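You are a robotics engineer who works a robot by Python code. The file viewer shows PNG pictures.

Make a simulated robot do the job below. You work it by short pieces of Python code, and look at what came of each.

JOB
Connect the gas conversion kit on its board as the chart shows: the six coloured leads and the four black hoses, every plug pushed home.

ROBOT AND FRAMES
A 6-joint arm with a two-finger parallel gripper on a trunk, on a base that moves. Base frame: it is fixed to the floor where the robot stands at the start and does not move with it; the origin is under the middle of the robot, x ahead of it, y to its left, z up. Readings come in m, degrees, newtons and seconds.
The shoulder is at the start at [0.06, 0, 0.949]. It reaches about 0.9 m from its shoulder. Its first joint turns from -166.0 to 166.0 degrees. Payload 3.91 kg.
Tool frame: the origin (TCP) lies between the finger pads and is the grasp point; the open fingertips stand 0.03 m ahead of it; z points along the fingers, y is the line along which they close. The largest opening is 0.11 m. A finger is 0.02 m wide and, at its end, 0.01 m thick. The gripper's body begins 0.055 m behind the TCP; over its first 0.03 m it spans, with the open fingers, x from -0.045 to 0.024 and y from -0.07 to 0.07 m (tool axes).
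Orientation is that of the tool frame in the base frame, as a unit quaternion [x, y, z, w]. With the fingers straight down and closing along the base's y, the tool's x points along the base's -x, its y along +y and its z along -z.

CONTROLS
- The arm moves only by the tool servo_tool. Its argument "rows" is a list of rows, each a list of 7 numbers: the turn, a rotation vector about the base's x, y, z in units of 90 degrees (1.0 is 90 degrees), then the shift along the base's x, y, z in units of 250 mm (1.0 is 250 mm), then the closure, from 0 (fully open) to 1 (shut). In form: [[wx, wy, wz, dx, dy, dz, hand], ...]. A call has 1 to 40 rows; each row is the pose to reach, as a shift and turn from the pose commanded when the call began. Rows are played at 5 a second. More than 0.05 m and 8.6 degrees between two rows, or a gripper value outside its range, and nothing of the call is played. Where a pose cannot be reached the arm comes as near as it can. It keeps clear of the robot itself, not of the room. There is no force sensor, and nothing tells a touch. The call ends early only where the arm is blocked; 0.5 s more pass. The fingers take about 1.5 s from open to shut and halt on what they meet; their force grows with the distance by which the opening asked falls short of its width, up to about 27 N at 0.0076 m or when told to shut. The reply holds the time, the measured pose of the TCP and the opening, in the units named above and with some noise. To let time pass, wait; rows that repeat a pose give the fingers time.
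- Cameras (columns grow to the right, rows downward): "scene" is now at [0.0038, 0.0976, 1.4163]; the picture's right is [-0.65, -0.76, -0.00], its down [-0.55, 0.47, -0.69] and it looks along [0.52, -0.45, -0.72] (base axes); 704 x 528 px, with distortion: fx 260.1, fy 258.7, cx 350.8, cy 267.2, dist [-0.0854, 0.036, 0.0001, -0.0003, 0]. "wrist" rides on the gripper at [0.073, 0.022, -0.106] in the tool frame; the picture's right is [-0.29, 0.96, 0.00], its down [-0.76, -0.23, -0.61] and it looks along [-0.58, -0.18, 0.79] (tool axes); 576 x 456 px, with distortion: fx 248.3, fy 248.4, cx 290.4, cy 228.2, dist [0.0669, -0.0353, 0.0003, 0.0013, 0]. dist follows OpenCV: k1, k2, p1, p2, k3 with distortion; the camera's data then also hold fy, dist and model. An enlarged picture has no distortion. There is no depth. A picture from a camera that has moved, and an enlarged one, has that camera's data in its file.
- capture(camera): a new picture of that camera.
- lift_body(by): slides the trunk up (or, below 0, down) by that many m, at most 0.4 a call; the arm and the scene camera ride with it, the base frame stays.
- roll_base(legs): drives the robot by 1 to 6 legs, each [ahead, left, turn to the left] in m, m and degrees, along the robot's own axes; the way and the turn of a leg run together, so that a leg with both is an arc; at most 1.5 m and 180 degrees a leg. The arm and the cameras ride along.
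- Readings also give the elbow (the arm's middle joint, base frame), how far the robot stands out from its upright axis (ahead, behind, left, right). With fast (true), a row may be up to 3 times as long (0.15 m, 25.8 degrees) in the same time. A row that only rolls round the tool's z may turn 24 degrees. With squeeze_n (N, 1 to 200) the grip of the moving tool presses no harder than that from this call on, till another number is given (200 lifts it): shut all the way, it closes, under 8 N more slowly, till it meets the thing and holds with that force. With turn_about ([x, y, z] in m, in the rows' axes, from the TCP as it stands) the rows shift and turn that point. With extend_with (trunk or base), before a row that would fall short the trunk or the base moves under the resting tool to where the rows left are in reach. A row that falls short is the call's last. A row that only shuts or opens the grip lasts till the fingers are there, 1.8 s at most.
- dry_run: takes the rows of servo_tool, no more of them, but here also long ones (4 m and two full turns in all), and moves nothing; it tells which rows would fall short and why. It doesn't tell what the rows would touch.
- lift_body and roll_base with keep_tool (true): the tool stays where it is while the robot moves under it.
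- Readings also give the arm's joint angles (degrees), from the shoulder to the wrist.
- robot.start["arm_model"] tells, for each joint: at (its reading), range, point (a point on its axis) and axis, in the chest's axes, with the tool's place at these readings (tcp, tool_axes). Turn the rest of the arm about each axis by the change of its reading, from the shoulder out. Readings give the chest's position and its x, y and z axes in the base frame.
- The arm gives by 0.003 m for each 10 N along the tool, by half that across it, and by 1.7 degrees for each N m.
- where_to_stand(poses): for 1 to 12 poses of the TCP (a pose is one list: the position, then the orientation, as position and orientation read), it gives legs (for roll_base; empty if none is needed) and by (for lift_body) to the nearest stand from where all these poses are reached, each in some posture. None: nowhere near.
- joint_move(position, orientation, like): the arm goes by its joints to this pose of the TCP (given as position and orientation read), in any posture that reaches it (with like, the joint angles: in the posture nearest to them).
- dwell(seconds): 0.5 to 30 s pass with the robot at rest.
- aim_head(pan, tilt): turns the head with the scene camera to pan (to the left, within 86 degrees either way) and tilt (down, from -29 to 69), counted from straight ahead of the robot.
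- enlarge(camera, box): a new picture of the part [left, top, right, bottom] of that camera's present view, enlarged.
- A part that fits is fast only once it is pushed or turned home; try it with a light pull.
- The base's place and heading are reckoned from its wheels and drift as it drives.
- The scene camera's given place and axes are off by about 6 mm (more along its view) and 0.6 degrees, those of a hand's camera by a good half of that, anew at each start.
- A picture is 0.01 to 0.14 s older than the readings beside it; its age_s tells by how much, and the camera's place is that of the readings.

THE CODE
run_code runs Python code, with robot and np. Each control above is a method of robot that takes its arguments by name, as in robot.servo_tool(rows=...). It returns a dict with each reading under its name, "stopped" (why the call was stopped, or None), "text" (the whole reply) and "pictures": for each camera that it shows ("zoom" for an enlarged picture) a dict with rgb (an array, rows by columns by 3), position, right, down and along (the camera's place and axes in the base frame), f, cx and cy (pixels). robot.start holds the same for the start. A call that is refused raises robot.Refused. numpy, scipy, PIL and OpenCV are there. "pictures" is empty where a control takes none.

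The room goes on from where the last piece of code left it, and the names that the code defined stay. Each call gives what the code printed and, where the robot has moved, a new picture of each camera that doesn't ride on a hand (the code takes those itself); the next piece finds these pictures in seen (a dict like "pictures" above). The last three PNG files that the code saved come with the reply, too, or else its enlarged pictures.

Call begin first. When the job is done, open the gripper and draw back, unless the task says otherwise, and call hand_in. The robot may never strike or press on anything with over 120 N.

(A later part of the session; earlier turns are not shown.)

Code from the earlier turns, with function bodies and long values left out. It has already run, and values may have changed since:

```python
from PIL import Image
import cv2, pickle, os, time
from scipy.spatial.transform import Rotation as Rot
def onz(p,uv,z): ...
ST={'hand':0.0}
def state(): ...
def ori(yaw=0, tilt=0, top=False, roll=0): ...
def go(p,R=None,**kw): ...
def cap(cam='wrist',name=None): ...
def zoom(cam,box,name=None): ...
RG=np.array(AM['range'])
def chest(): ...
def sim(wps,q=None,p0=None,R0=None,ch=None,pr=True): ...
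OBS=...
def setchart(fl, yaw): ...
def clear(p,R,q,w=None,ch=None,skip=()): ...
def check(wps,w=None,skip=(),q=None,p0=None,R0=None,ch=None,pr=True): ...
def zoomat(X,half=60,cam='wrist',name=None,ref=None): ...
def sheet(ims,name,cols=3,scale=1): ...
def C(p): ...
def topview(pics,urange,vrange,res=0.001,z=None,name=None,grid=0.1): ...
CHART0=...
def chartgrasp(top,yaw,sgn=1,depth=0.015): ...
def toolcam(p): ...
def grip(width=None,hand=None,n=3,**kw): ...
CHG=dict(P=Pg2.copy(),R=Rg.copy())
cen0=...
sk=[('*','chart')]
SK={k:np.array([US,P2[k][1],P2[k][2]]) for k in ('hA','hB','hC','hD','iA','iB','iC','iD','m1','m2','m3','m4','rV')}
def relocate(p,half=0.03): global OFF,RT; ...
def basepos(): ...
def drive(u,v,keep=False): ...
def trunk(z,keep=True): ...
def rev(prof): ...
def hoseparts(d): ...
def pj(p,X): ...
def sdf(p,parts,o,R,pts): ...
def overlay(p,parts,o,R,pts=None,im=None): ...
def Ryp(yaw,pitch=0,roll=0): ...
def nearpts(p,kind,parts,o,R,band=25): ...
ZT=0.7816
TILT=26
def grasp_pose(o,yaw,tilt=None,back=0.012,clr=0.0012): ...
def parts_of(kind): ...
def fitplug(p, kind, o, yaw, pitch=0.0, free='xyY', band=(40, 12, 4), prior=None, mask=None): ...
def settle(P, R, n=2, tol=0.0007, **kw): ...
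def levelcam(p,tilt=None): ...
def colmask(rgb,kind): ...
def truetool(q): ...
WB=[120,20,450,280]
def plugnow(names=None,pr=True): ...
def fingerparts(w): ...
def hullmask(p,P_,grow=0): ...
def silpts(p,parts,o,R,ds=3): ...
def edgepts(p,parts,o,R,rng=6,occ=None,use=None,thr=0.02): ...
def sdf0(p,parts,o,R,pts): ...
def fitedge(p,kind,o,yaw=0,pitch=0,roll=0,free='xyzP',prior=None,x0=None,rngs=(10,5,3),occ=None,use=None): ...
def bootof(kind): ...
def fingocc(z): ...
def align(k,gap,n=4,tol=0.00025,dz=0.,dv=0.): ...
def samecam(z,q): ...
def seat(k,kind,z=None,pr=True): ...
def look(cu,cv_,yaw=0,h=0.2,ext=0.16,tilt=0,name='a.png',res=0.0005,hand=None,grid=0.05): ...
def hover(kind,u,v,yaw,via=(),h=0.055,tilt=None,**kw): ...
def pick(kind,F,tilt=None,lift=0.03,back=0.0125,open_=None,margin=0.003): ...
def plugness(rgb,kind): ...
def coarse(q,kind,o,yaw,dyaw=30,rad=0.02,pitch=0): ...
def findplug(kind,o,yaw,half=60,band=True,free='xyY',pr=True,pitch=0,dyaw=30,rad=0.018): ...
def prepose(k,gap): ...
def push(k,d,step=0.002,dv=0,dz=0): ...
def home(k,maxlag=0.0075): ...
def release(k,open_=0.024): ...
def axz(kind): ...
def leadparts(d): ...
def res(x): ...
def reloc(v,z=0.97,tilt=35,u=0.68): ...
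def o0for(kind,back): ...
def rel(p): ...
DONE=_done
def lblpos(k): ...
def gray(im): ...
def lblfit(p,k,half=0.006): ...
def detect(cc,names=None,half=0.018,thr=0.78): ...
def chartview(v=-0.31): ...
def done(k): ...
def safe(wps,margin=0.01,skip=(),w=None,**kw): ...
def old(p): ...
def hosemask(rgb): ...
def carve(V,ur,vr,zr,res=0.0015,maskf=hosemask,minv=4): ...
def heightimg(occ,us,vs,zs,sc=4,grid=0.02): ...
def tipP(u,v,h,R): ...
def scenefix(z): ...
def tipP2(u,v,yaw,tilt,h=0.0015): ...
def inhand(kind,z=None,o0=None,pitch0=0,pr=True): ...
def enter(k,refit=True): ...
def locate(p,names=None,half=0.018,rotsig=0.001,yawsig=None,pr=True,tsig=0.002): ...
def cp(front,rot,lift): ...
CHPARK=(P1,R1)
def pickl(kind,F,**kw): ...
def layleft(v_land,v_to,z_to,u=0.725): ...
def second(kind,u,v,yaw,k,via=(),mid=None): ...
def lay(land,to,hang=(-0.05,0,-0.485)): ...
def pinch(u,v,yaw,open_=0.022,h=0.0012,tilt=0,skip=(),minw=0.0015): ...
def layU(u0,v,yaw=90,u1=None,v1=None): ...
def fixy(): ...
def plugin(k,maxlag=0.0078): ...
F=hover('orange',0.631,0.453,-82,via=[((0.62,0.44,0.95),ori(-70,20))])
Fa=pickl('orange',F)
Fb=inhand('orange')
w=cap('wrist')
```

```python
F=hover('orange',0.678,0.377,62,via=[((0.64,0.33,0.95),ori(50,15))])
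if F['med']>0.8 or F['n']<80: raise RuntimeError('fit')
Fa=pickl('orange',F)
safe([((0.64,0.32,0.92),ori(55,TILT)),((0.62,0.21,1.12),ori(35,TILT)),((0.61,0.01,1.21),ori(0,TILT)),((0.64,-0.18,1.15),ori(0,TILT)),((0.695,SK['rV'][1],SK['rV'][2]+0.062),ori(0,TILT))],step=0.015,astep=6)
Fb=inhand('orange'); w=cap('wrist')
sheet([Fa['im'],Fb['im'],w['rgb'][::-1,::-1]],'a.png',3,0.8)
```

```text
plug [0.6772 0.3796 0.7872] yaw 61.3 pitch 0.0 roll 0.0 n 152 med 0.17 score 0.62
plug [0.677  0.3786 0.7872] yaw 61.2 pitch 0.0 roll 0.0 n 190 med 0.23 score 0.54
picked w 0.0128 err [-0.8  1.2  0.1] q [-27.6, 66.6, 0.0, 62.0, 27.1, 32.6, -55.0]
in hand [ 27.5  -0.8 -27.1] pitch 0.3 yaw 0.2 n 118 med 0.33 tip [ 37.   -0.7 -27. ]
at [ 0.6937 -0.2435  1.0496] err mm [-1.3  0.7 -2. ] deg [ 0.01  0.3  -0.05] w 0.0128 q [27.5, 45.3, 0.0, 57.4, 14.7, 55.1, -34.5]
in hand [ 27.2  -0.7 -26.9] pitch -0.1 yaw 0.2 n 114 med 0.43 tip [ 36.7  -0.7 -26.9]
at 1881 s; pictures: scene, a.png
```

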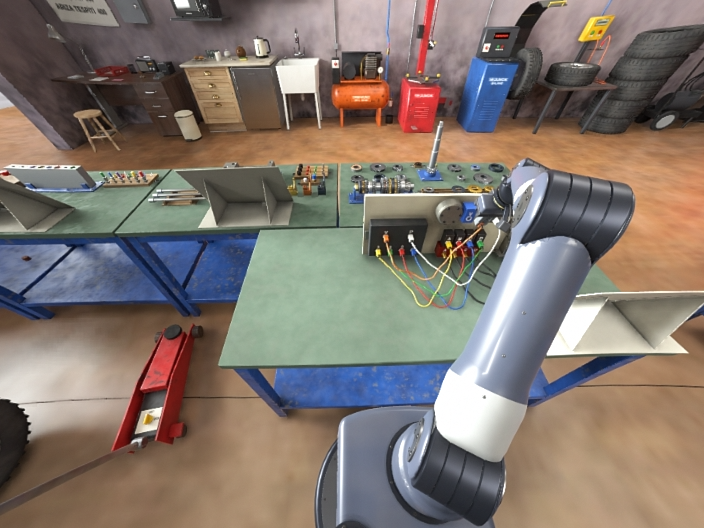

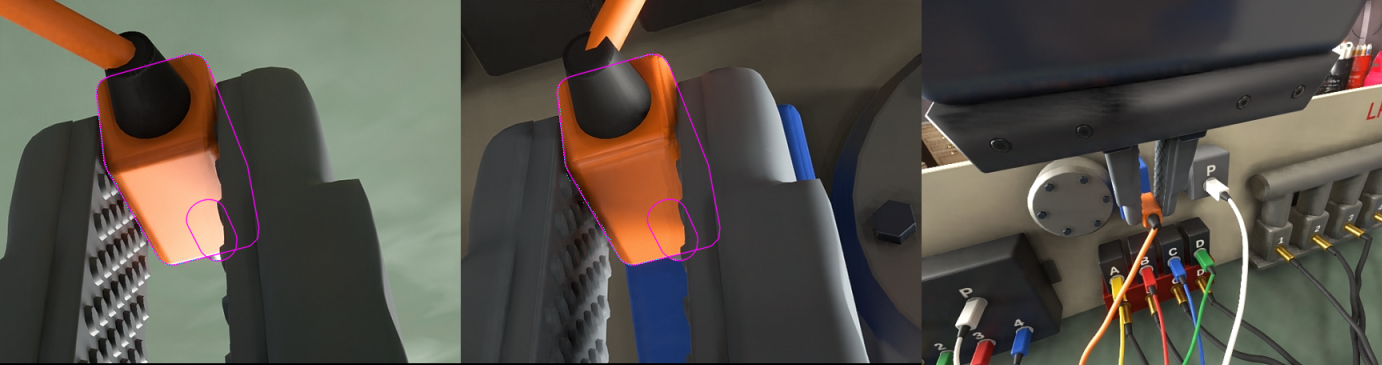

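```python
plugin('rV')
print(DONE,len(DONE))
```

```text
in hand [ 26.9  -0.7 -26.8] pitch 0.2 yaw 0.2 n 120 med 0.16 tip [ 36.4  -0.6 -26.7]
locate ['LiA', 'LiC', 'LiD', 'LsP'] shift mm [-0.  -0.4 -0.2] deg [ 0.01 -0.01 -0.01] rms 0.20
 tip err mm [-13.69  -2.39  -1.14] axis deg [-0.07 -0.1 ] cmd-read [1.4 1.3 0.2]
 tip err mm [ 0.35  0.51 -0.41] axis deg [-0.05 -0.07] cmd-read [-0.5  0.   1. ]
 tip err mm [-0.56  0.25  0.59] axis deg [-0.05 -0.08] cmd-read [1.1 0.2 0.2]
 tip err mm [ 0.51  0.15 -0.47] axis deg [-0.08 -0.06] cmd-read [1.2 0.6 1. ]
  tip [ 0.4 -0.3 -0.1] lag 0.1 ax [-0.  0.]
  tip [ 2.  -0.2 -0.1] lag 1.5 ax [-0.1 -0. ]
  tip [ 3.2 -0.2 -0.1] lag 3.4 ax [-0.  -0.2]
  tip [ 4.1 -0.3 -0. ] lag 5.4 ax [ 0.1 -0.5]
  tip [ 4.9 -0.2 -0.1] lag 6.2 ax [ 0.1 -0.6]
  tip [ 6.9 -0.2 -0. ] lag 5.6 ax [ 0.1 -0.5]
  tip [ 9.1 -0.1 -0.1] lag 4.9 ax [ 0.1 -0.5]
  tip [ 9.2 -0.2 -0.1] lag 6.3 ax [-0.  -0.7]
  tip [ 9.2 -0.1  0.1] lag -1.0 ax [-0.1  0.2]
seat rV offset mm [ 0.08 -0.02  0.03] n 150 med 0.35 roll 0.0
['m2', 'hD', 'hC', 'm4', 'hB', 'm3', 'm1', 'hA', 'iC', 'c4', 'c3', 'iB', 'iA', 'c1', 'iD', 'c2', 'cP', 'sP', 'cV', 'rV'] 20
at 1902 s; pictures: scene, a.png
```

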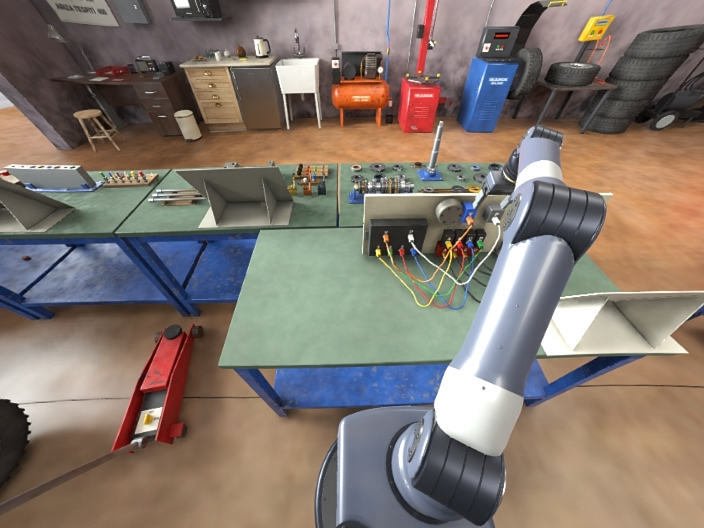

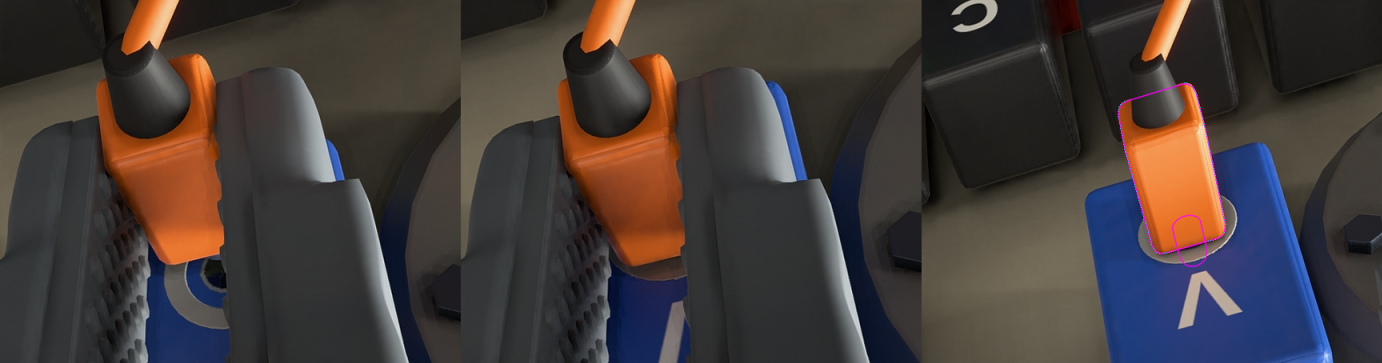

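```python
print(CHART0); print(CHG); print(CHPARK); print(cen0)
safe([((0.60,-0.15,1.15),ori(0,15)),((0.55,0.02,1.17),ori(0,10))],quiet=True)
drive(0.03,-0.30)
p=reloc(-0.29,z=1.10,u=0.64,tilt=26)
```

```text
{'TL': array([ 0.671, -0.119,  1.042]), 'TR': array([ 0.584, -0.529,  1.045]), 'BL': array([ 0.52 , -0.089,  0.783]), 'BR': array([ 0.435, -0.5  ,  0.783])}
{'P': array([ 0.6213, -0.3227,  1.0333]), 'R': array([[-0.2062, -0.8448, -0.4937],
       [-0.9785,  0.178 ,  0.104 ],
       [ 0.    ,  0.5045, -0.8634]])}
(array([ 0.4186, -0.6401,  1.0356]), array([[ 0.    ,  0.8634,  0.5045],
       [ 1.    , -0.    , -0.    ],
       [ 0.    ,  0.5045, -0.8634]]))
[ 0.5705 -0.3141  0.782 ]
base [ 0.0327 -0.3    -0.8117] None tool [ 0.5259 -0.3021  1.171 ]
locate ['LiB', 'LiC', 'LiD', 'Lm1', 'Lm2', 'LrV', 'LsP'] shift mm [-0.7 -2.7 -0.1] deg [ 0.01 -0.   -0.14] rms 0.15
base [ 0.0319 -0.3014 -0.9508]
at 1909 s; pictures: scene, 2629_zoom.png
```

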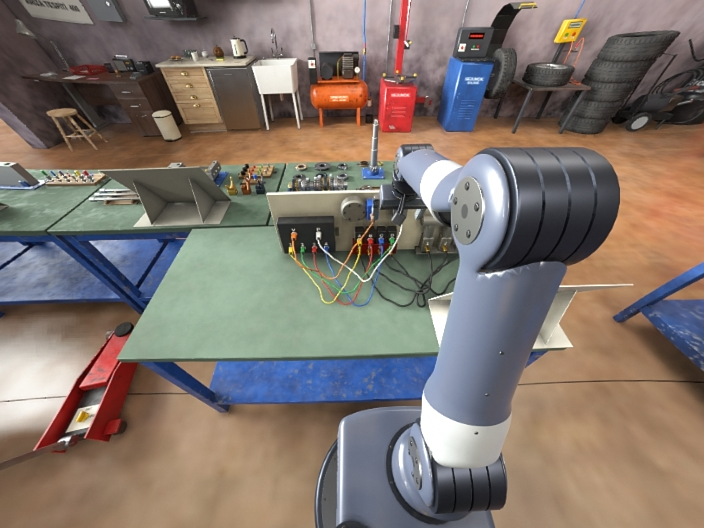

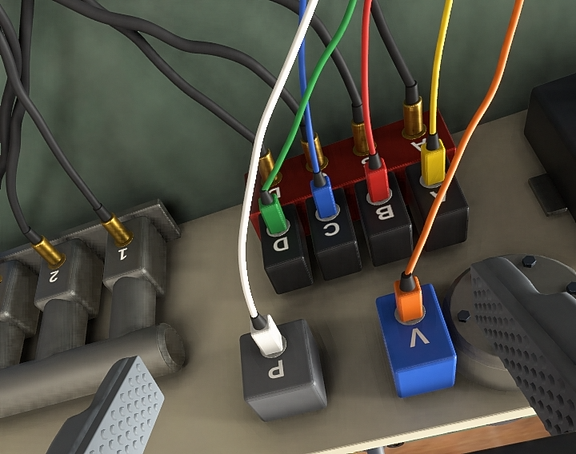

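```python
V=[]
poses=[((0.60,-0.30,1.10),0,0),((0.58,-0.12,1.08),0,0),((0.56,0.02,1.05),-30,15),((0.47,-0.10,1.02),0,25),((0.46,-0.26,1.02),0,25),((0.55,-0.33,1.12),0,0),((0.60,-0.45,1.12),0,0),((0.61,-0.54,1.12),20,10),((0.52,-0.42,1.16),0,5)]
for P_,y,tl in poses:
    safe([(P_,ori(y,tl))],hand=0.0,w=0.11,quiet=True); state()
    w=cap('wrist'); z=zoom('wrist',[110,0,470,284]); V.append((w,z))
t,G=topview([V[5][1],V[0][1],V[1][1],V[6][1],V[8][1],V[5][0],V[0][0],V[1][0],V[6][0]],(0.36,0.80),(-0.66,0.10),0.0006,name='a.png',grid=0.05)
sheet([v[0]['rgb'][::-1,::-1] for v in V],'b.png',3,0.8)
```

```text
at 1926 s; pictures: scene, a.png, b.png
```

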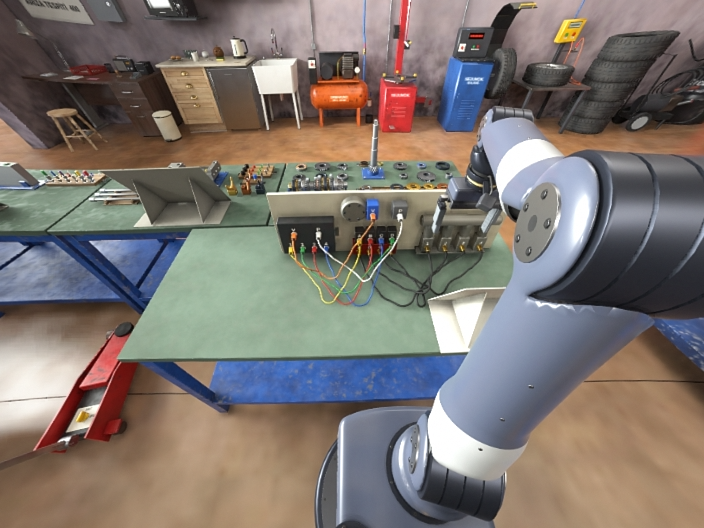

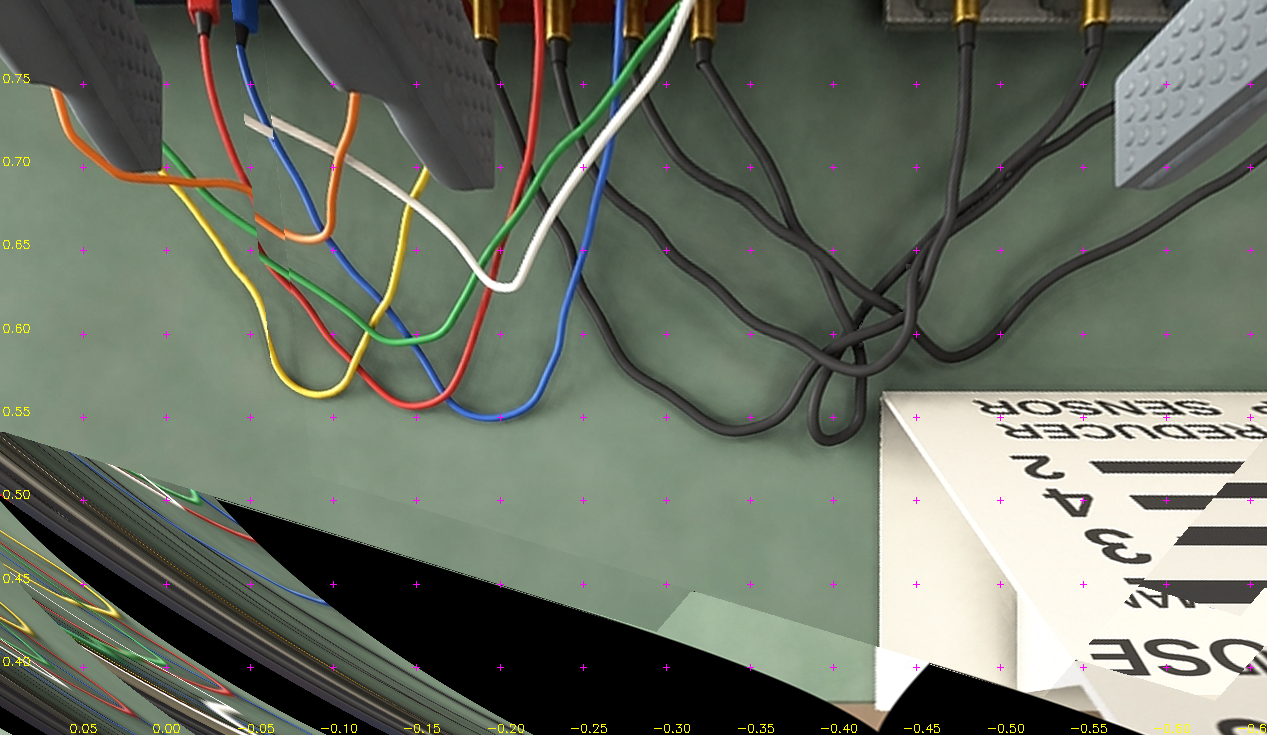

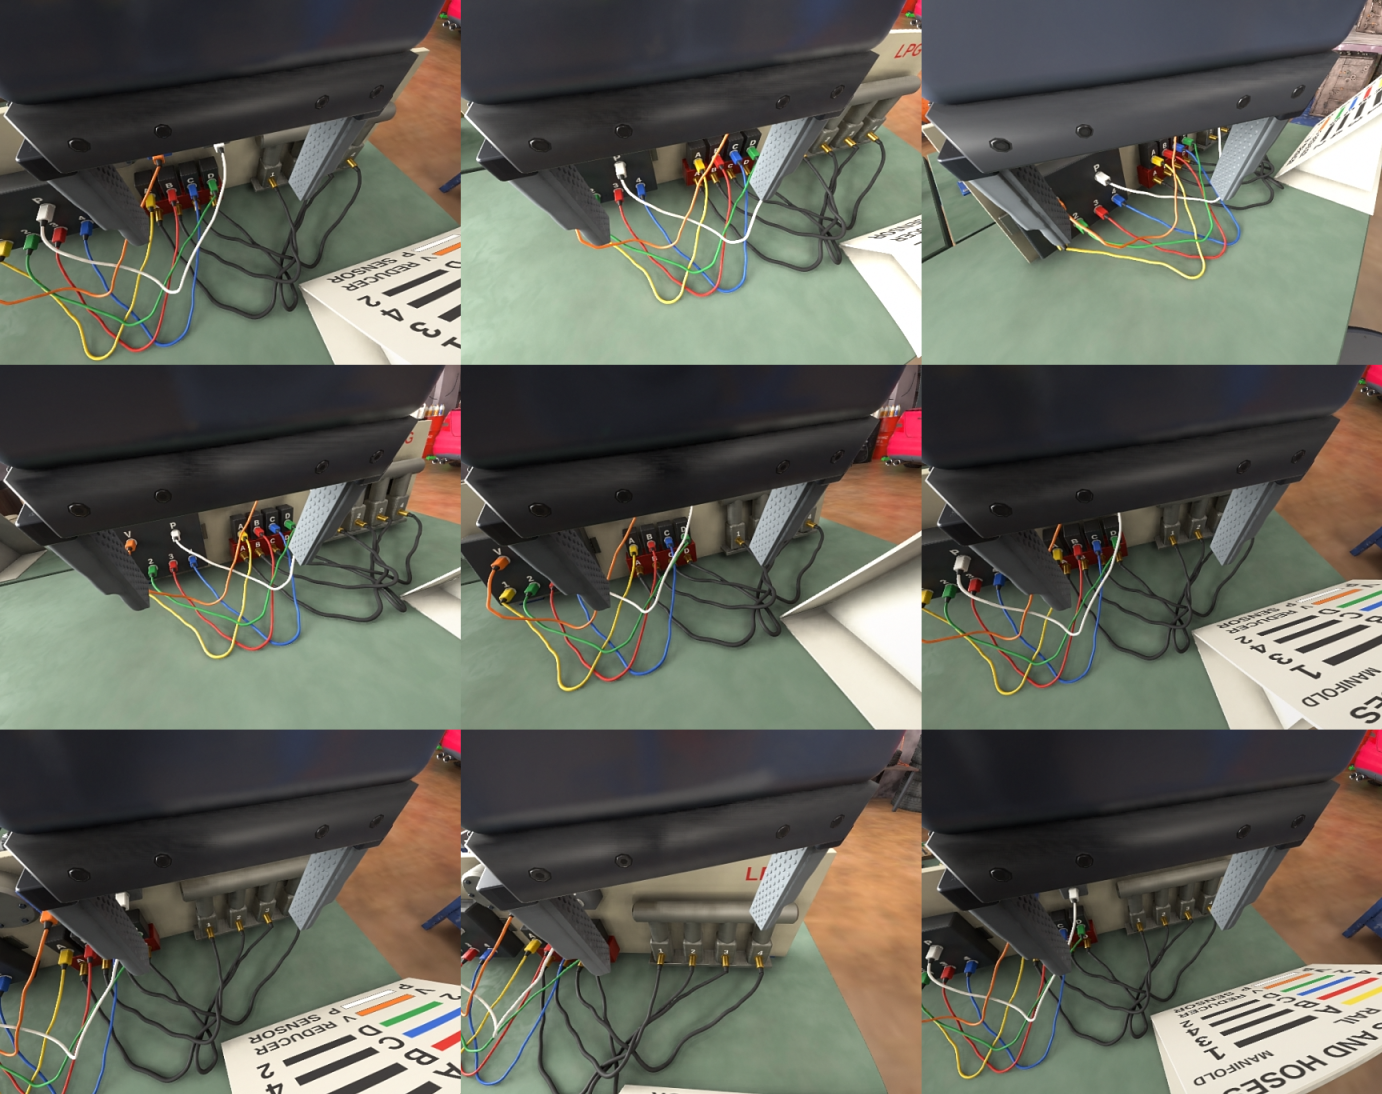

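```python
import linecache
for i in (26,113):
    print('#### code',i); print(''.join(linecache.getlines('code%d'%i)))
safe([((0.55,-0.50,1.20),ori(0,0))],quiet=True)
drive(-0.01,-0.46)
p=reloc(-0.45,z=1.10,u=0.62,tilt=26)
safe([((0.52,-0.60,1.20),ori(0,-12))],quiet=True); state(); wA=cap('wrist')
safe([((0.42,-0.62,1.20),ori(0,-5))],quiet=True); state(); wB=cap('wrist')
sheet([wA['rgb'],wB['rgb']],'a.png',2,1.3)
```

```text
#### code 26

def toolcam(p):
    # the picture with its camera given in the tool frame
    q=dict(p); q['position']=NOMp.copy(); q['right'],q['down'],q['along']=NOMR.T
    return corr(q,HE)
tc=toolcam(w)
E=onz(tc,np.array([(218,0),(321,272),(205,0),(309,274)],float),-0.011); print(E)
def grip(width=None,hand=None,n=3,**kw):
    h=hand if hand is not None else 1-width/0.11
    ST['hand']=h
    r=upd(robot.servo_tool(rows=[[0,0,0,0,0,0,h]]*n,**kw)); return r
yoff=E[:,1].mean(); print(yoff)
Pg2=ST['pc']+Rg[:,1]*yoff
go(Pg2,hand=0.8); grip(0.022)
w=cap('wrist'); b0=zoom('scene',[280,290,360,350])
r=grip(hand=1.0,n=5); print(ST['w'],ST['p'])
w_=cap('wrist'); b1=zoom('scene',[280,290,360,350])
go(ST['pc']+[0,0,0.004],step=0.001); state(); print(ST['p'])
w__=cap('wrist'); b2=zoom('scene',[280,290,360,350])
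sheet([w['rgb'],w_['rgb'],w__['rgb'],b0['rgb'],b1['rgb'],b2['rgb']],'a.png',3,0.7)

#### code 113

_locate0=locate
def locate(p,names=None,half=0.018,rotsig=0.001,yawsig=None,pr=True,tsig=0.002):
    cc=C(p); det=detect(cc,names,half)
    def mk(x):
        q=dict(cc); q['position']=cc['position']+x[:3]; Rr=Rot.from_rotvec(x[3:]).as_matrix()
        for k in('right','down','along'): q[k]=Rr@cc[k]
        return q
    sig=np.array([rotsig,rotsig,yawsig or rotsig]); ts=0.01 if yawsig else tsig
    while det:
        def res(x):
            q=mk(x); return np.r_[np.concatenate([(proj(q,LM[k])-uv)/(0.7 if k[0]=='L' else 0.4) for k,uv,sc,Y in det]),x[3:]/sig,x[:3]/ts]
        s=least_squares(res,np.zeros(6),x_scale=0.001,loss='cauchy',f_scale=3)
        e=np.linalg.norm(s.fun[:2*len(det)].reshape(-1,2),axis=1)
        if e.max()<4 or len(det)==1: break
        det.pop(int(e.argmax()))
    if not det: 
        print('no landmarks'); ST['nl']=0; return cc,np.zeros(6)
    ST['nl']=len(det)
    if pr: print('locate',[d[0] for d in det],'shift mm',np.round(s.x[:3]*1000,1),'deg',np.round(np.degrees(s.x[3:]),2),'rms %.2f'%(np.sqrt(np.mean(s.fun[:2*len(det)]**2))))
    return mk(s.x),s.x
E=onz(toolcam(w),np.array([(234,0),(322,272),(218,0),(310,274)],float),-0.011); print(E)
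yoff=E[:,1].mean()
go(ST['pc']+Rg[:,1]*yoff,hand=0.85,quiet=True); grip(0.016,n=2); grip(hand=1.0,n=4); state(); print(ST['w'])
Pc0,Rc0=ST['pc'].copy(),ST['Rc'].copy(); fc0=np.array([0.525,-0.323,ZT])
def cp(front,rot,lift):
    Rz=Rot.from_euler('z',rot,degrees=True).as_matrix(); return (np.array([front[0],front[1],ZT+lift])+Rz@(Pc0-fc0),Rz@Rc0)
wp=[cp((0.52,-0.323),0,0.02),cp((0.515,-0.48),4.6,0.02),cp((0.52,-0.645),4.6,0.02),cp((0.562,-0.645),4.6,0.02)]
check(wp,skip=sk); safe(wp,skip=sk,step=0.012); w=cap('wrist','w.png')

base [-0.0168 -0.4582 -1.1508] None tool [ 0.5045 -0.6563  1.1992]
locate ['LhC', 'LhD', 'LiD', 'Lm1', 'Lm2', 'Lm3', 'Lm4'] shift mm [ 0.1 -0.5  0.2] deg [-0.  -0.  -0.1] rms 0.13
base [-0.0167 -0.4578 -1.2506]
at 1937 s; pictures: scene, a.png
```

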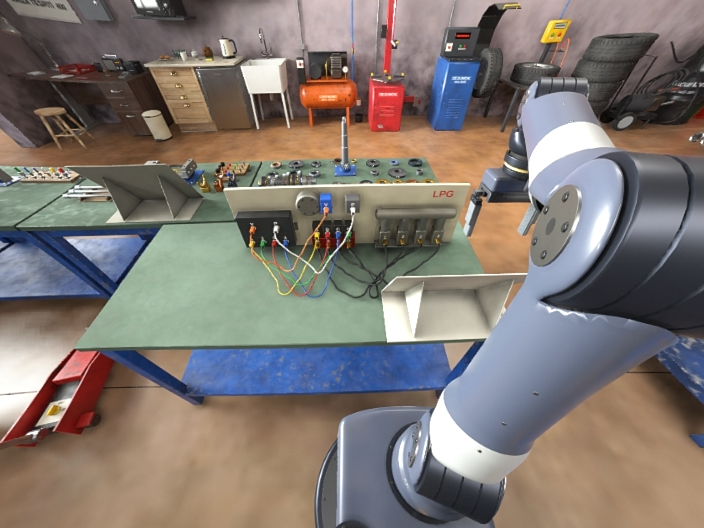

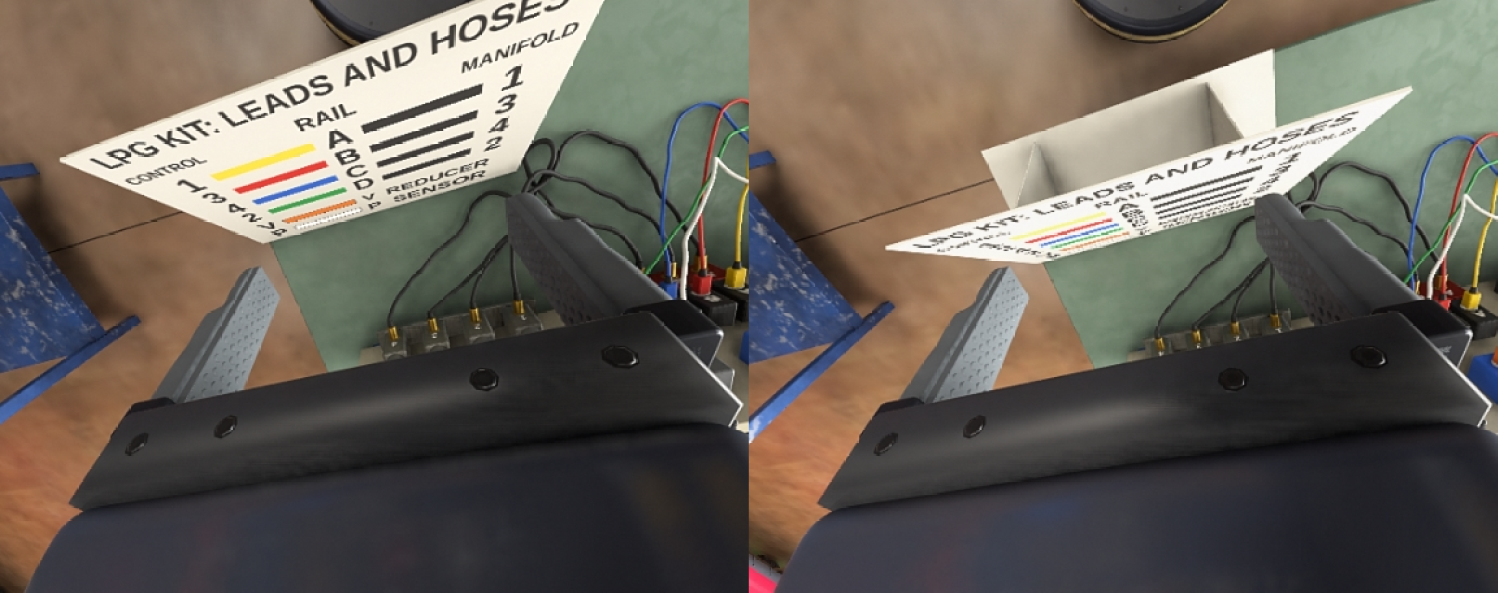

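```python
cA,cB=C(wA),C(wB)
print('TL',onz(cA,np.array([(61,158)])/1.3,1.043),onz(cB,np.array([(886-749,247)])/1.3,1.043),'TR',onz(cB,np.array([(1411-749,88)])/1.3,1.043))
print('front',onz(cA,np.array([(263,243),(519,170)])/1.3,ZT+0.003))
print('rear',onz(cB,np.array([(982-749,151),(1274-749,49),(1033-749,143),(1209-749,84)])/1.3,ZT+0.003))
safe([((0.52,-0.55,1.20),ori(0,0))],quiet=True)
ims=[]; HV=[]
for P_,y,tl in [((0.61,-0.44,1.10),0,0),((0.56,-0.36,1.08),-25,5),((0.64,-0.54,1.08),40,5)]:
    safe([(P_,ori(y,tl))],quiet=True); state()
    z=zoomat(np.array([0.63,-0.45,ZT+0.02]),75); HV.append(z)
    ims.append(np.clip((z['rgb'][::-1,::-1]/255.)**0.6*255,0,255).astype(np.uint8))
sheet(ims,'a.png',3,1.0)
```

```text
TL [[ 0.4106 -0.8477  1.043 ]] [[ 0.4122 -0.8486  1.043 ]] TR [[ 0.414  -0.4289  1.043 ]]
front [[ 0.563  -0.8482  0.7846]
 [ 0.5651 -0.4235  0.7846]]
rear [[ 0.3716 -0.8459  0.7846]
 [ 0.3736 -0.4284  0.7846]
 [ 0.3827 -0.7676  0.7846]
 [ 0.3858 -0.5107  0.7846]]
at 1946 s; pictures: scene, a.png
```

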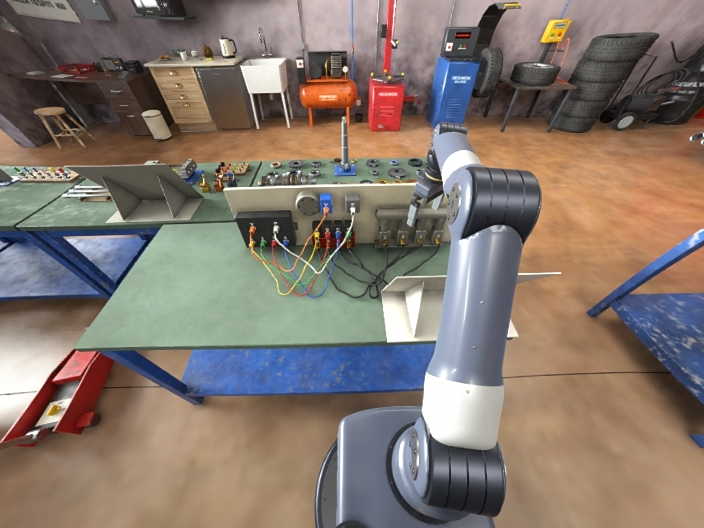

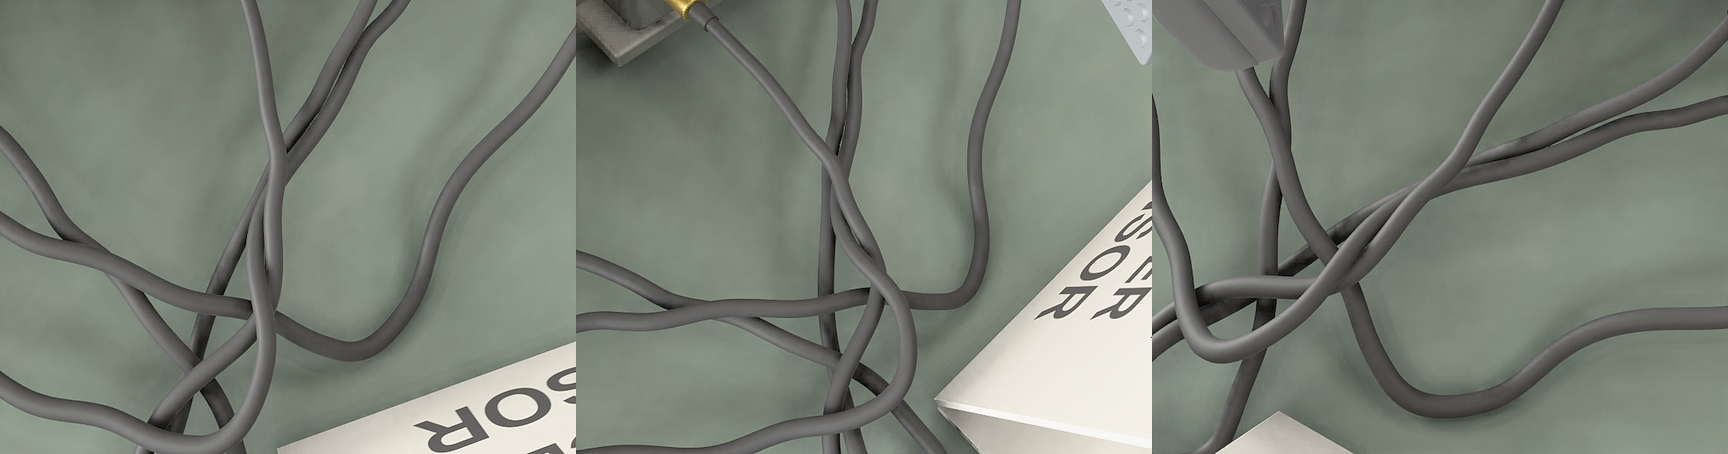

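```python
z1=zoomat(np.array([0.63,-0.45,ZT+0.03]),40)
safe([((0.66,-0.60,1.04),ori(60,15))],quiet=True); state()
z2=zoomat(np.array([0.63,-0.45,ZT+0.03]),55)
sheet([np.clip((z['rgb'][::-1,::-1]/255.)**0.6*255,0,255).astype(np.uint8) for z in (z1,z2)],'a.png',2,1.4)
```

```text
at 1948 s; pictures: scene, a.png
```

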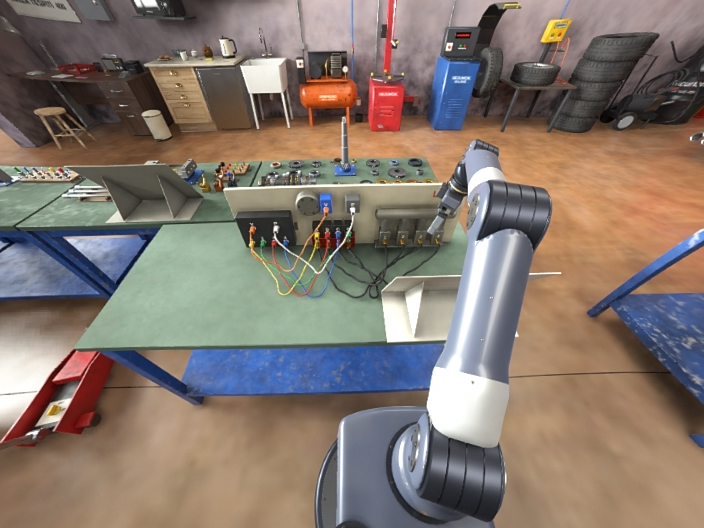

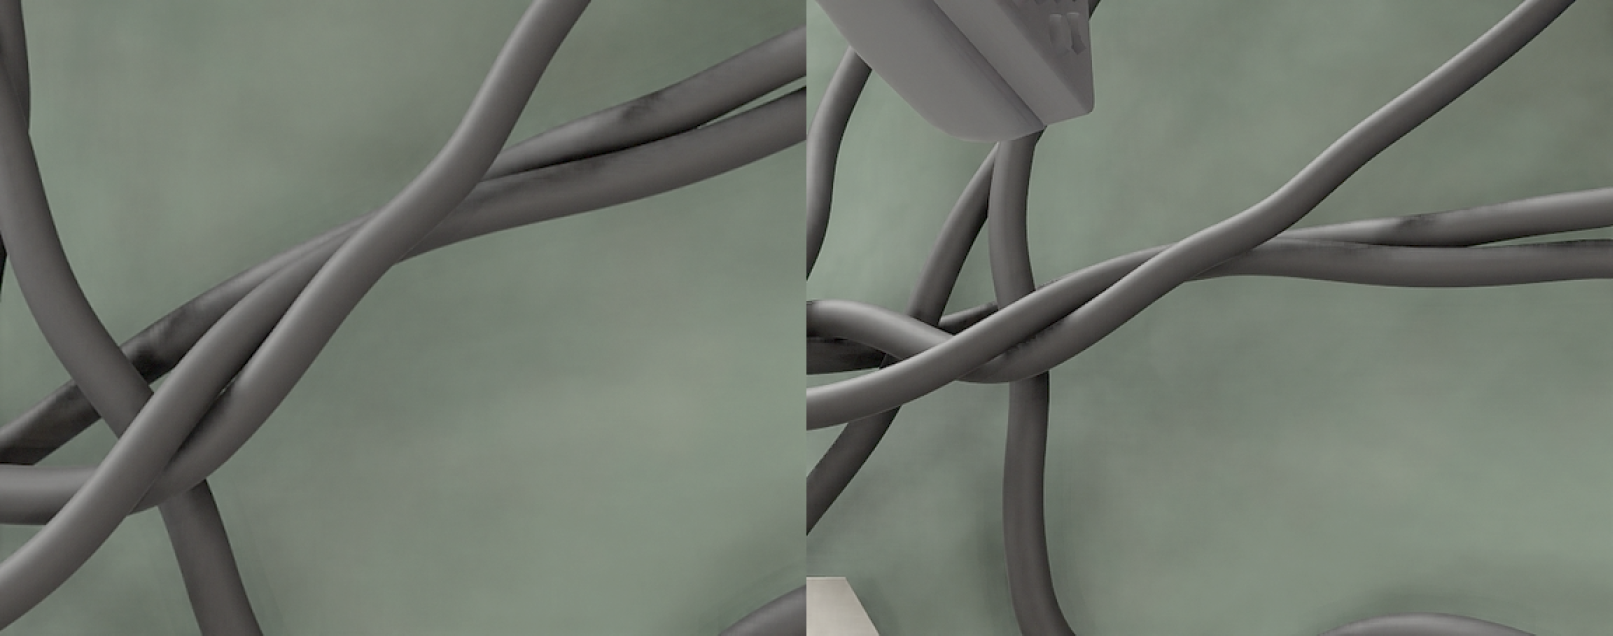

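```python
def cablemask(rgb):
    f=cv2.GaussianBlur(rgb,(3,3),0).astype(np.float32); s=f.sum(2)+1e-3; r,g,b=f[...,0]/s,f[...,1]/s,f[...,2]/s
    tab=(g-(r+b)/2>0.025)&(g-(r+b)/2<0.13)&(np.abs(r-b)<0.06)
    return ~tab
VV=[v[1] for v in V]+[v[0] for v in V]
occ,us,vs,zs=carve(VV,(0.50,0.735),(-0.62,0.08),(ZT+0.001,ZT+0.16),res=0.002,maskf=cablemask,minv=7)
hi=heightimg(occ,us,vs,zs,sc=4,grid=0.04)
bar=cv2.applyColorMap(np.tile(np.linspace(0,255,hi.shape[1]).astype(np.uint8),(16,1)),cv2.COLORMAP_JET)[...,::-1]
Image.fromarray(np.vstack([hi,bar])).save('a.png')
```

```text
at 1948 s; pictures: a.png
```

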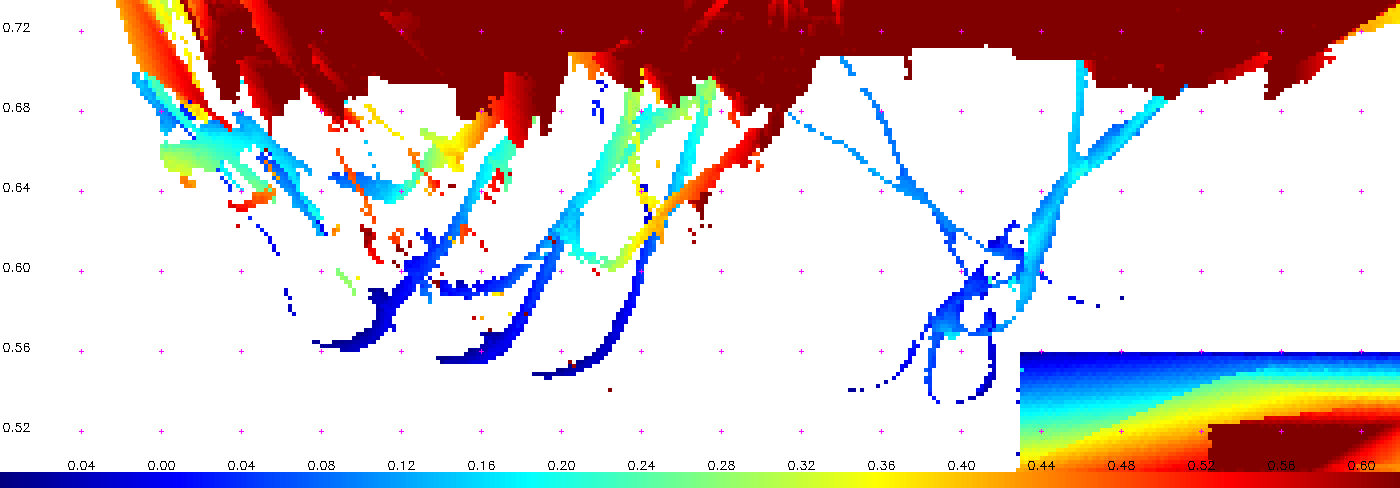

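```python
sp=C(cap('scene')); cz=ST['r']['chest position'][2]; print('chest',ST['r']['chest position'],basepos())
for dz in (0.1,0.16,0.25): print(dz,onz(sp,np.array([(345,412),(410,405)],float),cz-dz))
print({k:v for k,v in ST['r'].items() if k not in('pictures','text')})
```

```text
chest [-0.1696, -0.4407, 1.061] [-0.0167 -0.4578 -1.2506]
0.1 [[ 0.1353 -0.2952  0.961 ]
 [ 0.1445 -0.4259  0.961 ]]
0.16 [[ 0.1481 -0.2943  0.901 ]
 [ 0.1583 -0.4388  0.901 ]]
0.25 [[ 0.1673 -0.2929  0.811 ]
 [ 0.179  -0.4583  0.811 ]]
{'stopped': None, 'clock': 1947.9, 'position': [0.4143, -0.8003, 1.041], 'orientation': [-0.344, 0.93, 0.045, 0.123], 'width': 0.1101, 'joint angles': [16.7, 55.1, 0.0, 39.1, 14.8, 82.8, -79.5], 'elbow': [0.1074, -0.6355, 1.2938], 'trunk travel left (down, up)': [-0.501, 0.089], 'robot x, y, heading': [-0.1755, -0.4409, -20.7], 'stands out': [0.742, 0.296, 0.296, 0.296], 'chest position': [-0.1696, -0.4407, 1.061], 'chest axes': [[0.9357, -0.3528, -0.0012], [0.3528, 0.9357, 0.0], [0.0011, -0.0004, 1.0]], 'head pan, tilt': [-0.1, 48.1]}
at 1948 s; pictures: none, as the robot has not moved
```

```python
top=np.array([0.4128,-0.6386,1.043]); yawP=179.6
Pg,Rg,up=chartgrasp(top,yawP,1,0.012)
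cPk=np.array([0.4685,-0.638,ZT])
def ep(c,psi,lift,G=None):
    P0,R0=G or (Pg,Rg)
    Rz=Rot.from_euler('z',psi-yawP,degrees=True).as_matrix(); return (np.array([c[0],c[1],ZT+lift])+Rz@(P0-cPk),Rz@R0)
def setease(c,psi,lift=0):
    d=np.array([np.cos(np.radians(psi)),np.sin(np.radians(psi))]); l=np.array([-d[1],d[0]])
    setchart(np.array(c[:2])-0.095*d+0.2085*l,psi)
    for k in OBS:
        if k.startswith('chart'): OBS[k]=(OBS[k][0]+[0,0,lift],OBS[k][1],OBS[k][2])
c0,Rc0_=chest(); b=basepos()
def chs(u,v,z): return (c0+[u-b[0],v-b[1],z-c0[2]],Rc0_)
seq=[((0.4685,-0.638),yawP,0),((0.46,-0.64),yawP,0.03),((0.43,-0.62),yawP,0.075),((0.42,-0.49),yawP,0.075)]+[((0.42,-0.49),a_,0.075) for a_ in np.linspace(yawP,348.1,15)[1:]]
for ch in (chs(-0.05,-0.50,1.11),chs(-0.05,-0.50,1.06),chs(-0.07,-0.50,1.11)):
    ok,Q=sim([((0.55,-0.58,1.16),ori(-30,20)),((0.42,-0.63,1.16),Rg),(Pg,Rg)],ch=ch,pr=False); q=Q[-1]; pp,RR=Pg,Rg; mn=9;oks=[ok]; QQ=[]
    for c,psi,lf in seq[1:]:
        P_,R_=ep(c,psi,lf); ok,Q=sim([(P_,R_)],q,pp,RR,ch,pr=False); q=Q[-1]; pp,RR=P_,R_; oks.append(ok); QQ.append(Q)
        setease(c,psi,lf); cl=clear(P_,R_,q,0.004,ch); m=min((v,k) for k,v in cl.items() if k[1].startswith('chart') and k[0] in('upper','elbow','fore','wrist'))
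        mn=min(mn,m[0])
    QQ=np.concatenate(QQ); print(all(oks),'min clr',round(mn,3),np.round(QQ.min(0)),np.round(QQ.max(0)))
print(RG.T)
setease(cPk,yawP)
```

```text
True min clr 0.072 [ -3.   0.   0.  58.  -2.  22. -80.] [ 25.  45.   0. 119.  35. 107.  94.]
False min clr 0.072 [ -3.  -5.   0.  53.  -2.  31. -80.] [ 25.  43.   0. 113.  32. 114.  94.]
True min clr 0.072 [ -3.   3.   0.  52.  -2.  23. -80.] [ 23.  48.   0. 116.  35. 109.  94.]
[[-164.  -84.    0.    2. -164. -115. -172.]
 [ 164.  118.    0.  152.  164.  115.  172.]]
at 1948 s; pictures: none, as the robot has not moved
```

```python
safe([((0.62,-0.56,1.12),ori(30,15)),((0.56,-0.52,1.18),ori(0,15))],quiet=True)
trunk(1.11)
drive(-0.06,-0.50)
p=reloc(-0.46,z=1.12,u=0.61,tilt=30)
wp=[((0.55,-0.58,1.17),ori(-30,20)),((0.42,-0.63,1.17),Rg),(Pg+up*0.07,Rg),(Pg,Rg)]
check(wp,w=0.06)
safe(wp[:3],hand=1-0.06/0.11,w=0.11); safe(wp[3:],step=0.015,w=0.06); state()
w=cap('wrist','w.png')
```

```text
chest z 1.1082 None [ 0.56   -0.5197  1.1814]
base [-0.0539 -0.4935 -0.0506] None tool [ 0.5184 -0.5482  1.1827]
locate ['LhC', 'LhD', 'LiD', 'Lm1', 'Lm2', 'Lm3', 'Lm4'] shift mm [ 0.6 -0.4 -0.3] deg [-0.    0.    0.04] rms 0.11
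base [-0.0532 -0.4942 -0.0119]
sim ok maxerr 0.0000 min [-4.  9.  0. 67. -9. 23.  6.] max [ 27.  36.   0. 111.  32.  64.  59.] end [ 24.  22.   0. 110.  32.  23.  39.] maxstep 4.0
  clear mm [('fing-chartgus2', 19), ('fing-chart', 22), ('body-chart', 49), ('fing-chartgus1', 64)]
at [ 0.3814 -0.639   1.0905] err mm [-0.5 -0.7 -1.6] deg [-0.13 -0.19 -0.07] w 0.0598 q [27.0, 10.5, 0.0, 111.6, 24.7, 32.5, 45.3]
at [ 0.4174 -0.6386  1.0305] err mm [ 0.2  0.  -1.1] deg [-0.18 -0.2   0.09] w 0.0598 q [24.2, 22.3, 0.0, 110.0, 32.0, 22.5, 39.0]
at 1962 s; pictures: scene, w.png
```

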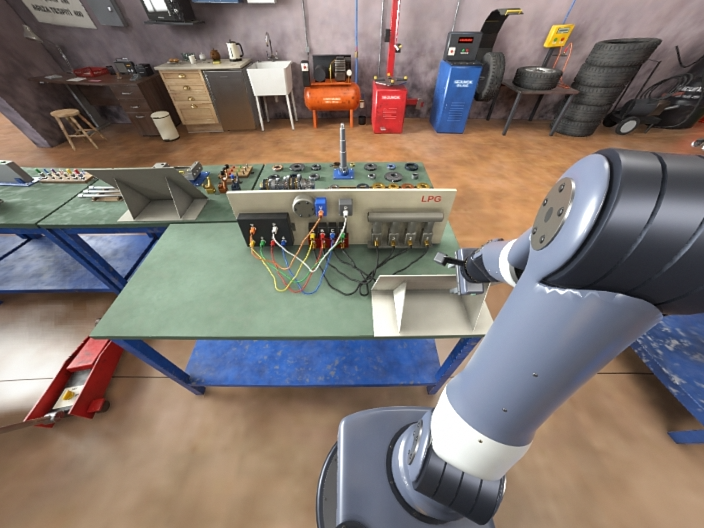

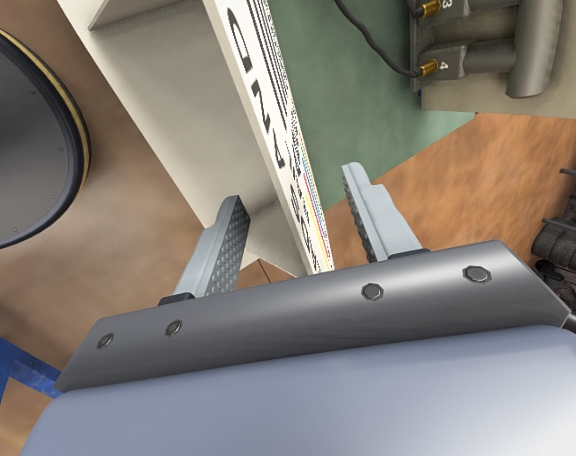

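```python
E=onz(toolcam(w),np.array([(215,0),(318,272),(203,0),(306,274)],float),-0.011); print(E)
yoff=E[:,1].mean(); print(yoff)
go(ST['pc']+Rg[:,1]*yoff,hand=0.85,quiet=True); grip(0.016,n=2); grip(hand=1.0,n=4); state(); print(ST['w'])
GH=(ST['pc'].copy(),ST['Rc'].copy())
s0=zoom('scene',[340,220,520,355])
safe([ep((0.4685,-0.638),yawP,0.006,GH)],skip=sk,step=0.002,quiet=True)
safe([ep((0.46,-0.64),yawP,0.03,GH)],skip=sk,step=0.008); state()
s1=zoom('scene',[340,220,520,355]); w1=cap('wrist')
sheet([s0['rgb'],s1['rgb'],w1['rgb']],'a.png',3,0.8)
```

```text
[[ 0.0832  0.0028 -0.011 ]
 [-0.0261  0.0055 -0.011 ]
 [ 0.0841 -0.0002 -0.011 ]
 [-0.0258 -0.0008 -0.011 ]]
0.0018460412046365613
0.0028
at [ 0.4107 -0.6416  1.0614] err mm [ 0.5 -1.  -1.2] deg [-0.12  0.07  0.03] w 0.0028 q [25.2, 17.7, 0.0, 109.0, 26.6, 27.9, 44.3]
at 1969 s; pictures: scene, a.png
```

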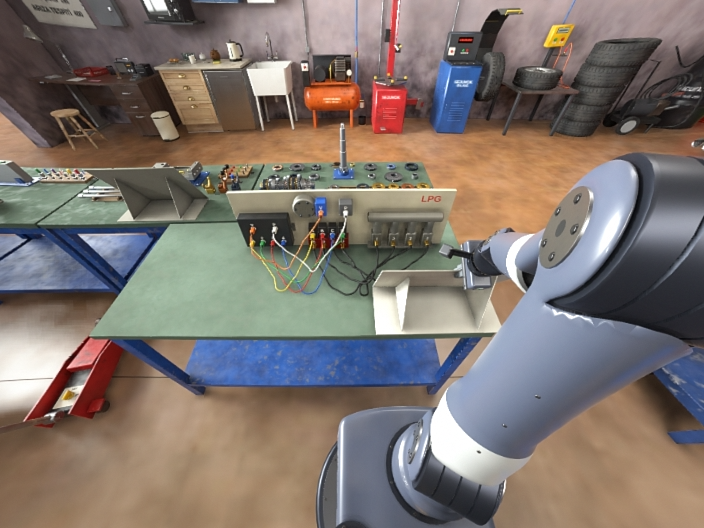

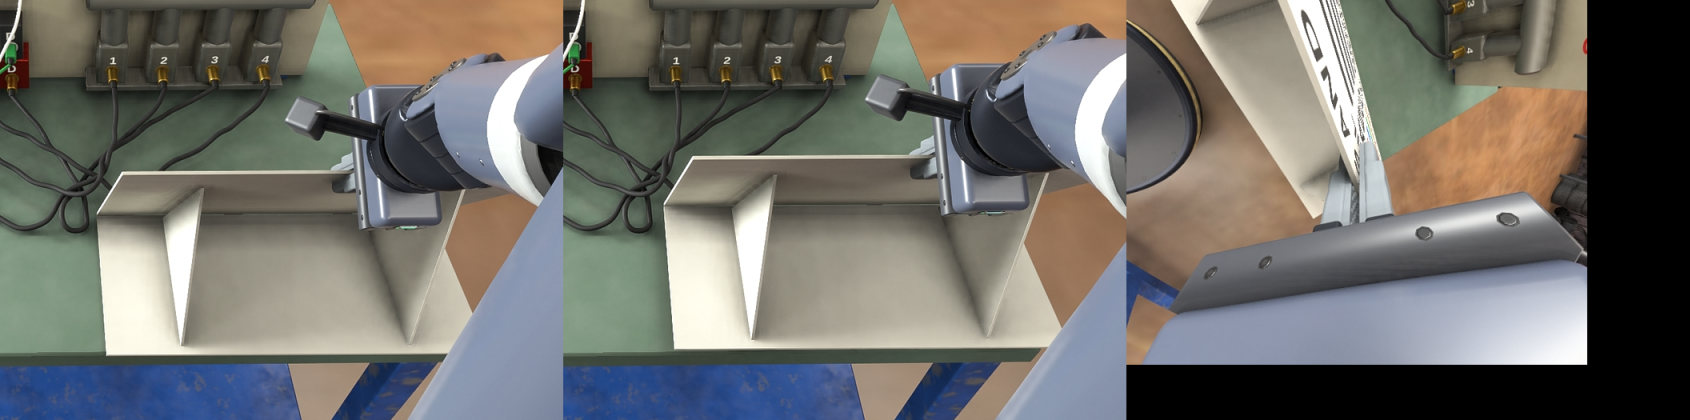

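```python
safe([ep((0.43,-0.62),yawP,0.075,GH),ep((0.42,-0.49),yawP,0.075,GH)],skip=sk,step=0.012,astep=4)
sa=cap('scene'); wa=cap('wrist')
A=np.linspace(yawP,348.1,15)[1:]
safe([ep((0.42,-0.49),a_,0.075,GH) for a_ in A[:4]],skip=sk,step=0.012,astep=4)
wb=cap('wrist')
sheet([sa['rgb'],wa['rgb'],wb['rgb']],'a.png',3,0.8)
```

```text
at [ 0.3689 -0.4891  1.1063] err mm [-1.3  1.5 -1.3] deg [-0.12  0.07  0.03] w 0.0028 q [-2.0, 1.9, 0.0, 116.9, -2.6, 31.0, 94.2]
at [ 0.3876 -0.5285  1.1061] err mm [ 0.4 -1.  -1.5] deg [-0.03 -0.04 -0.22] w 0.0028 q [18.8, 12.4, 0.0, 106.0, 34.9, 53.9, 4.5]
at 1976 s; pictures: scene, a.png
```

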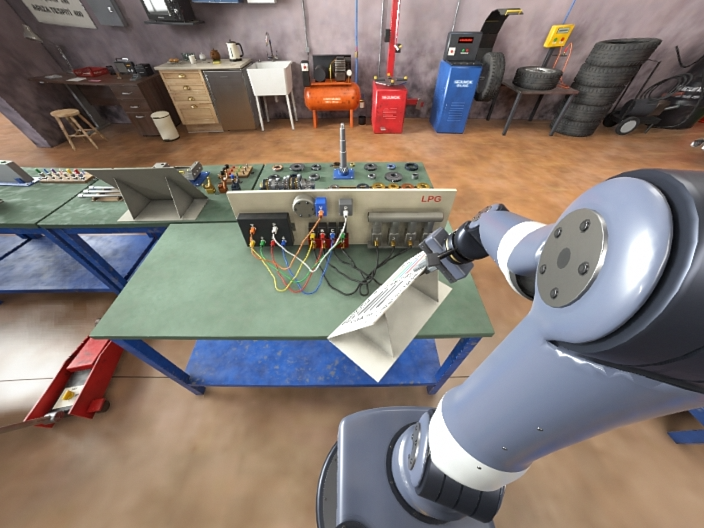

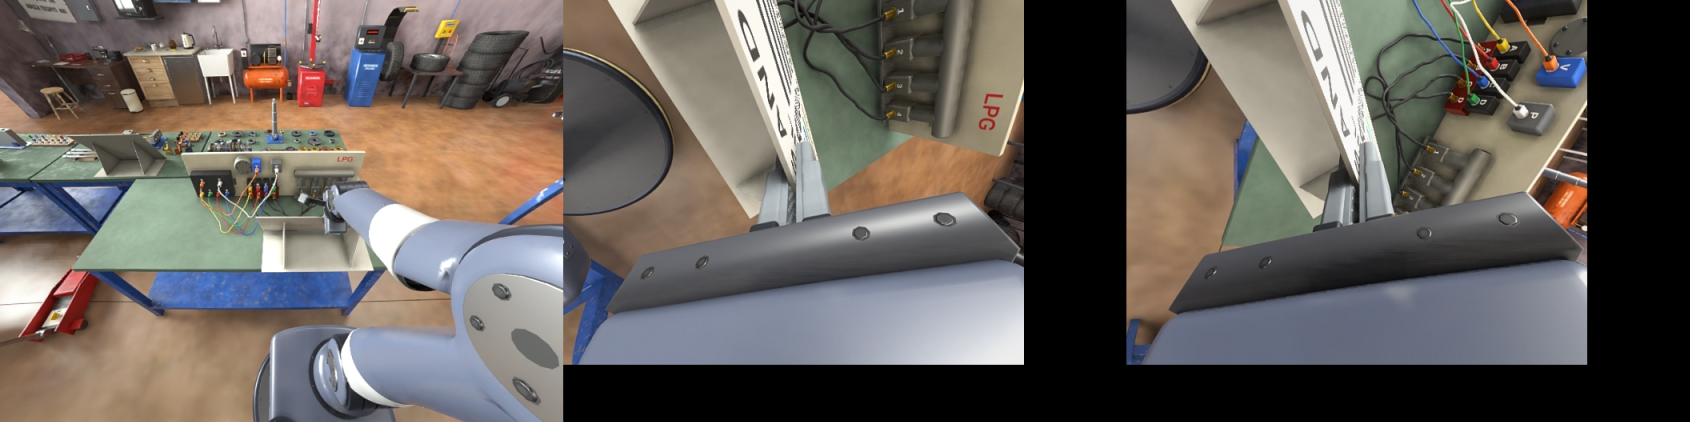

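```python
safe([ep((0.42,-0.49),a_,0.075,GH) for a_ in A[4:9]],skip=sk,step=0.012,astep=4)
sa=cap('scene'); wa=cap('wrist')
safe([ep((0.42,-0.49),a_,0.075,GH) for a_ in A[9:]],skip=sk,step=0.012,astep=4)
wb=cap('wrist')
sheet([sa['rgb'],wa['rgb'],wb['rgb']],'a.png',3,0.8)
```

```text
at [ 0.4356 -0.5371  1.1068] err mm [-0.7 -0.1 -0.8] deg [-0.07  0.12  0.18] w 0.0028 q [16.5, 33.8, 0.0, 76.3, 24.6, 88.5, -39.2]
at [ 0.4705 -0.4995  1.106 ] err mm [ 1.6 -0.2 -1.6] deg [ 0.11 -0.13 -0.26] w 0.0028 q [2.3, 46.2, 0.0, 55.4, 5.3, 108.1, -79.9]
at 1985 s; pictures: scene, a.png
```

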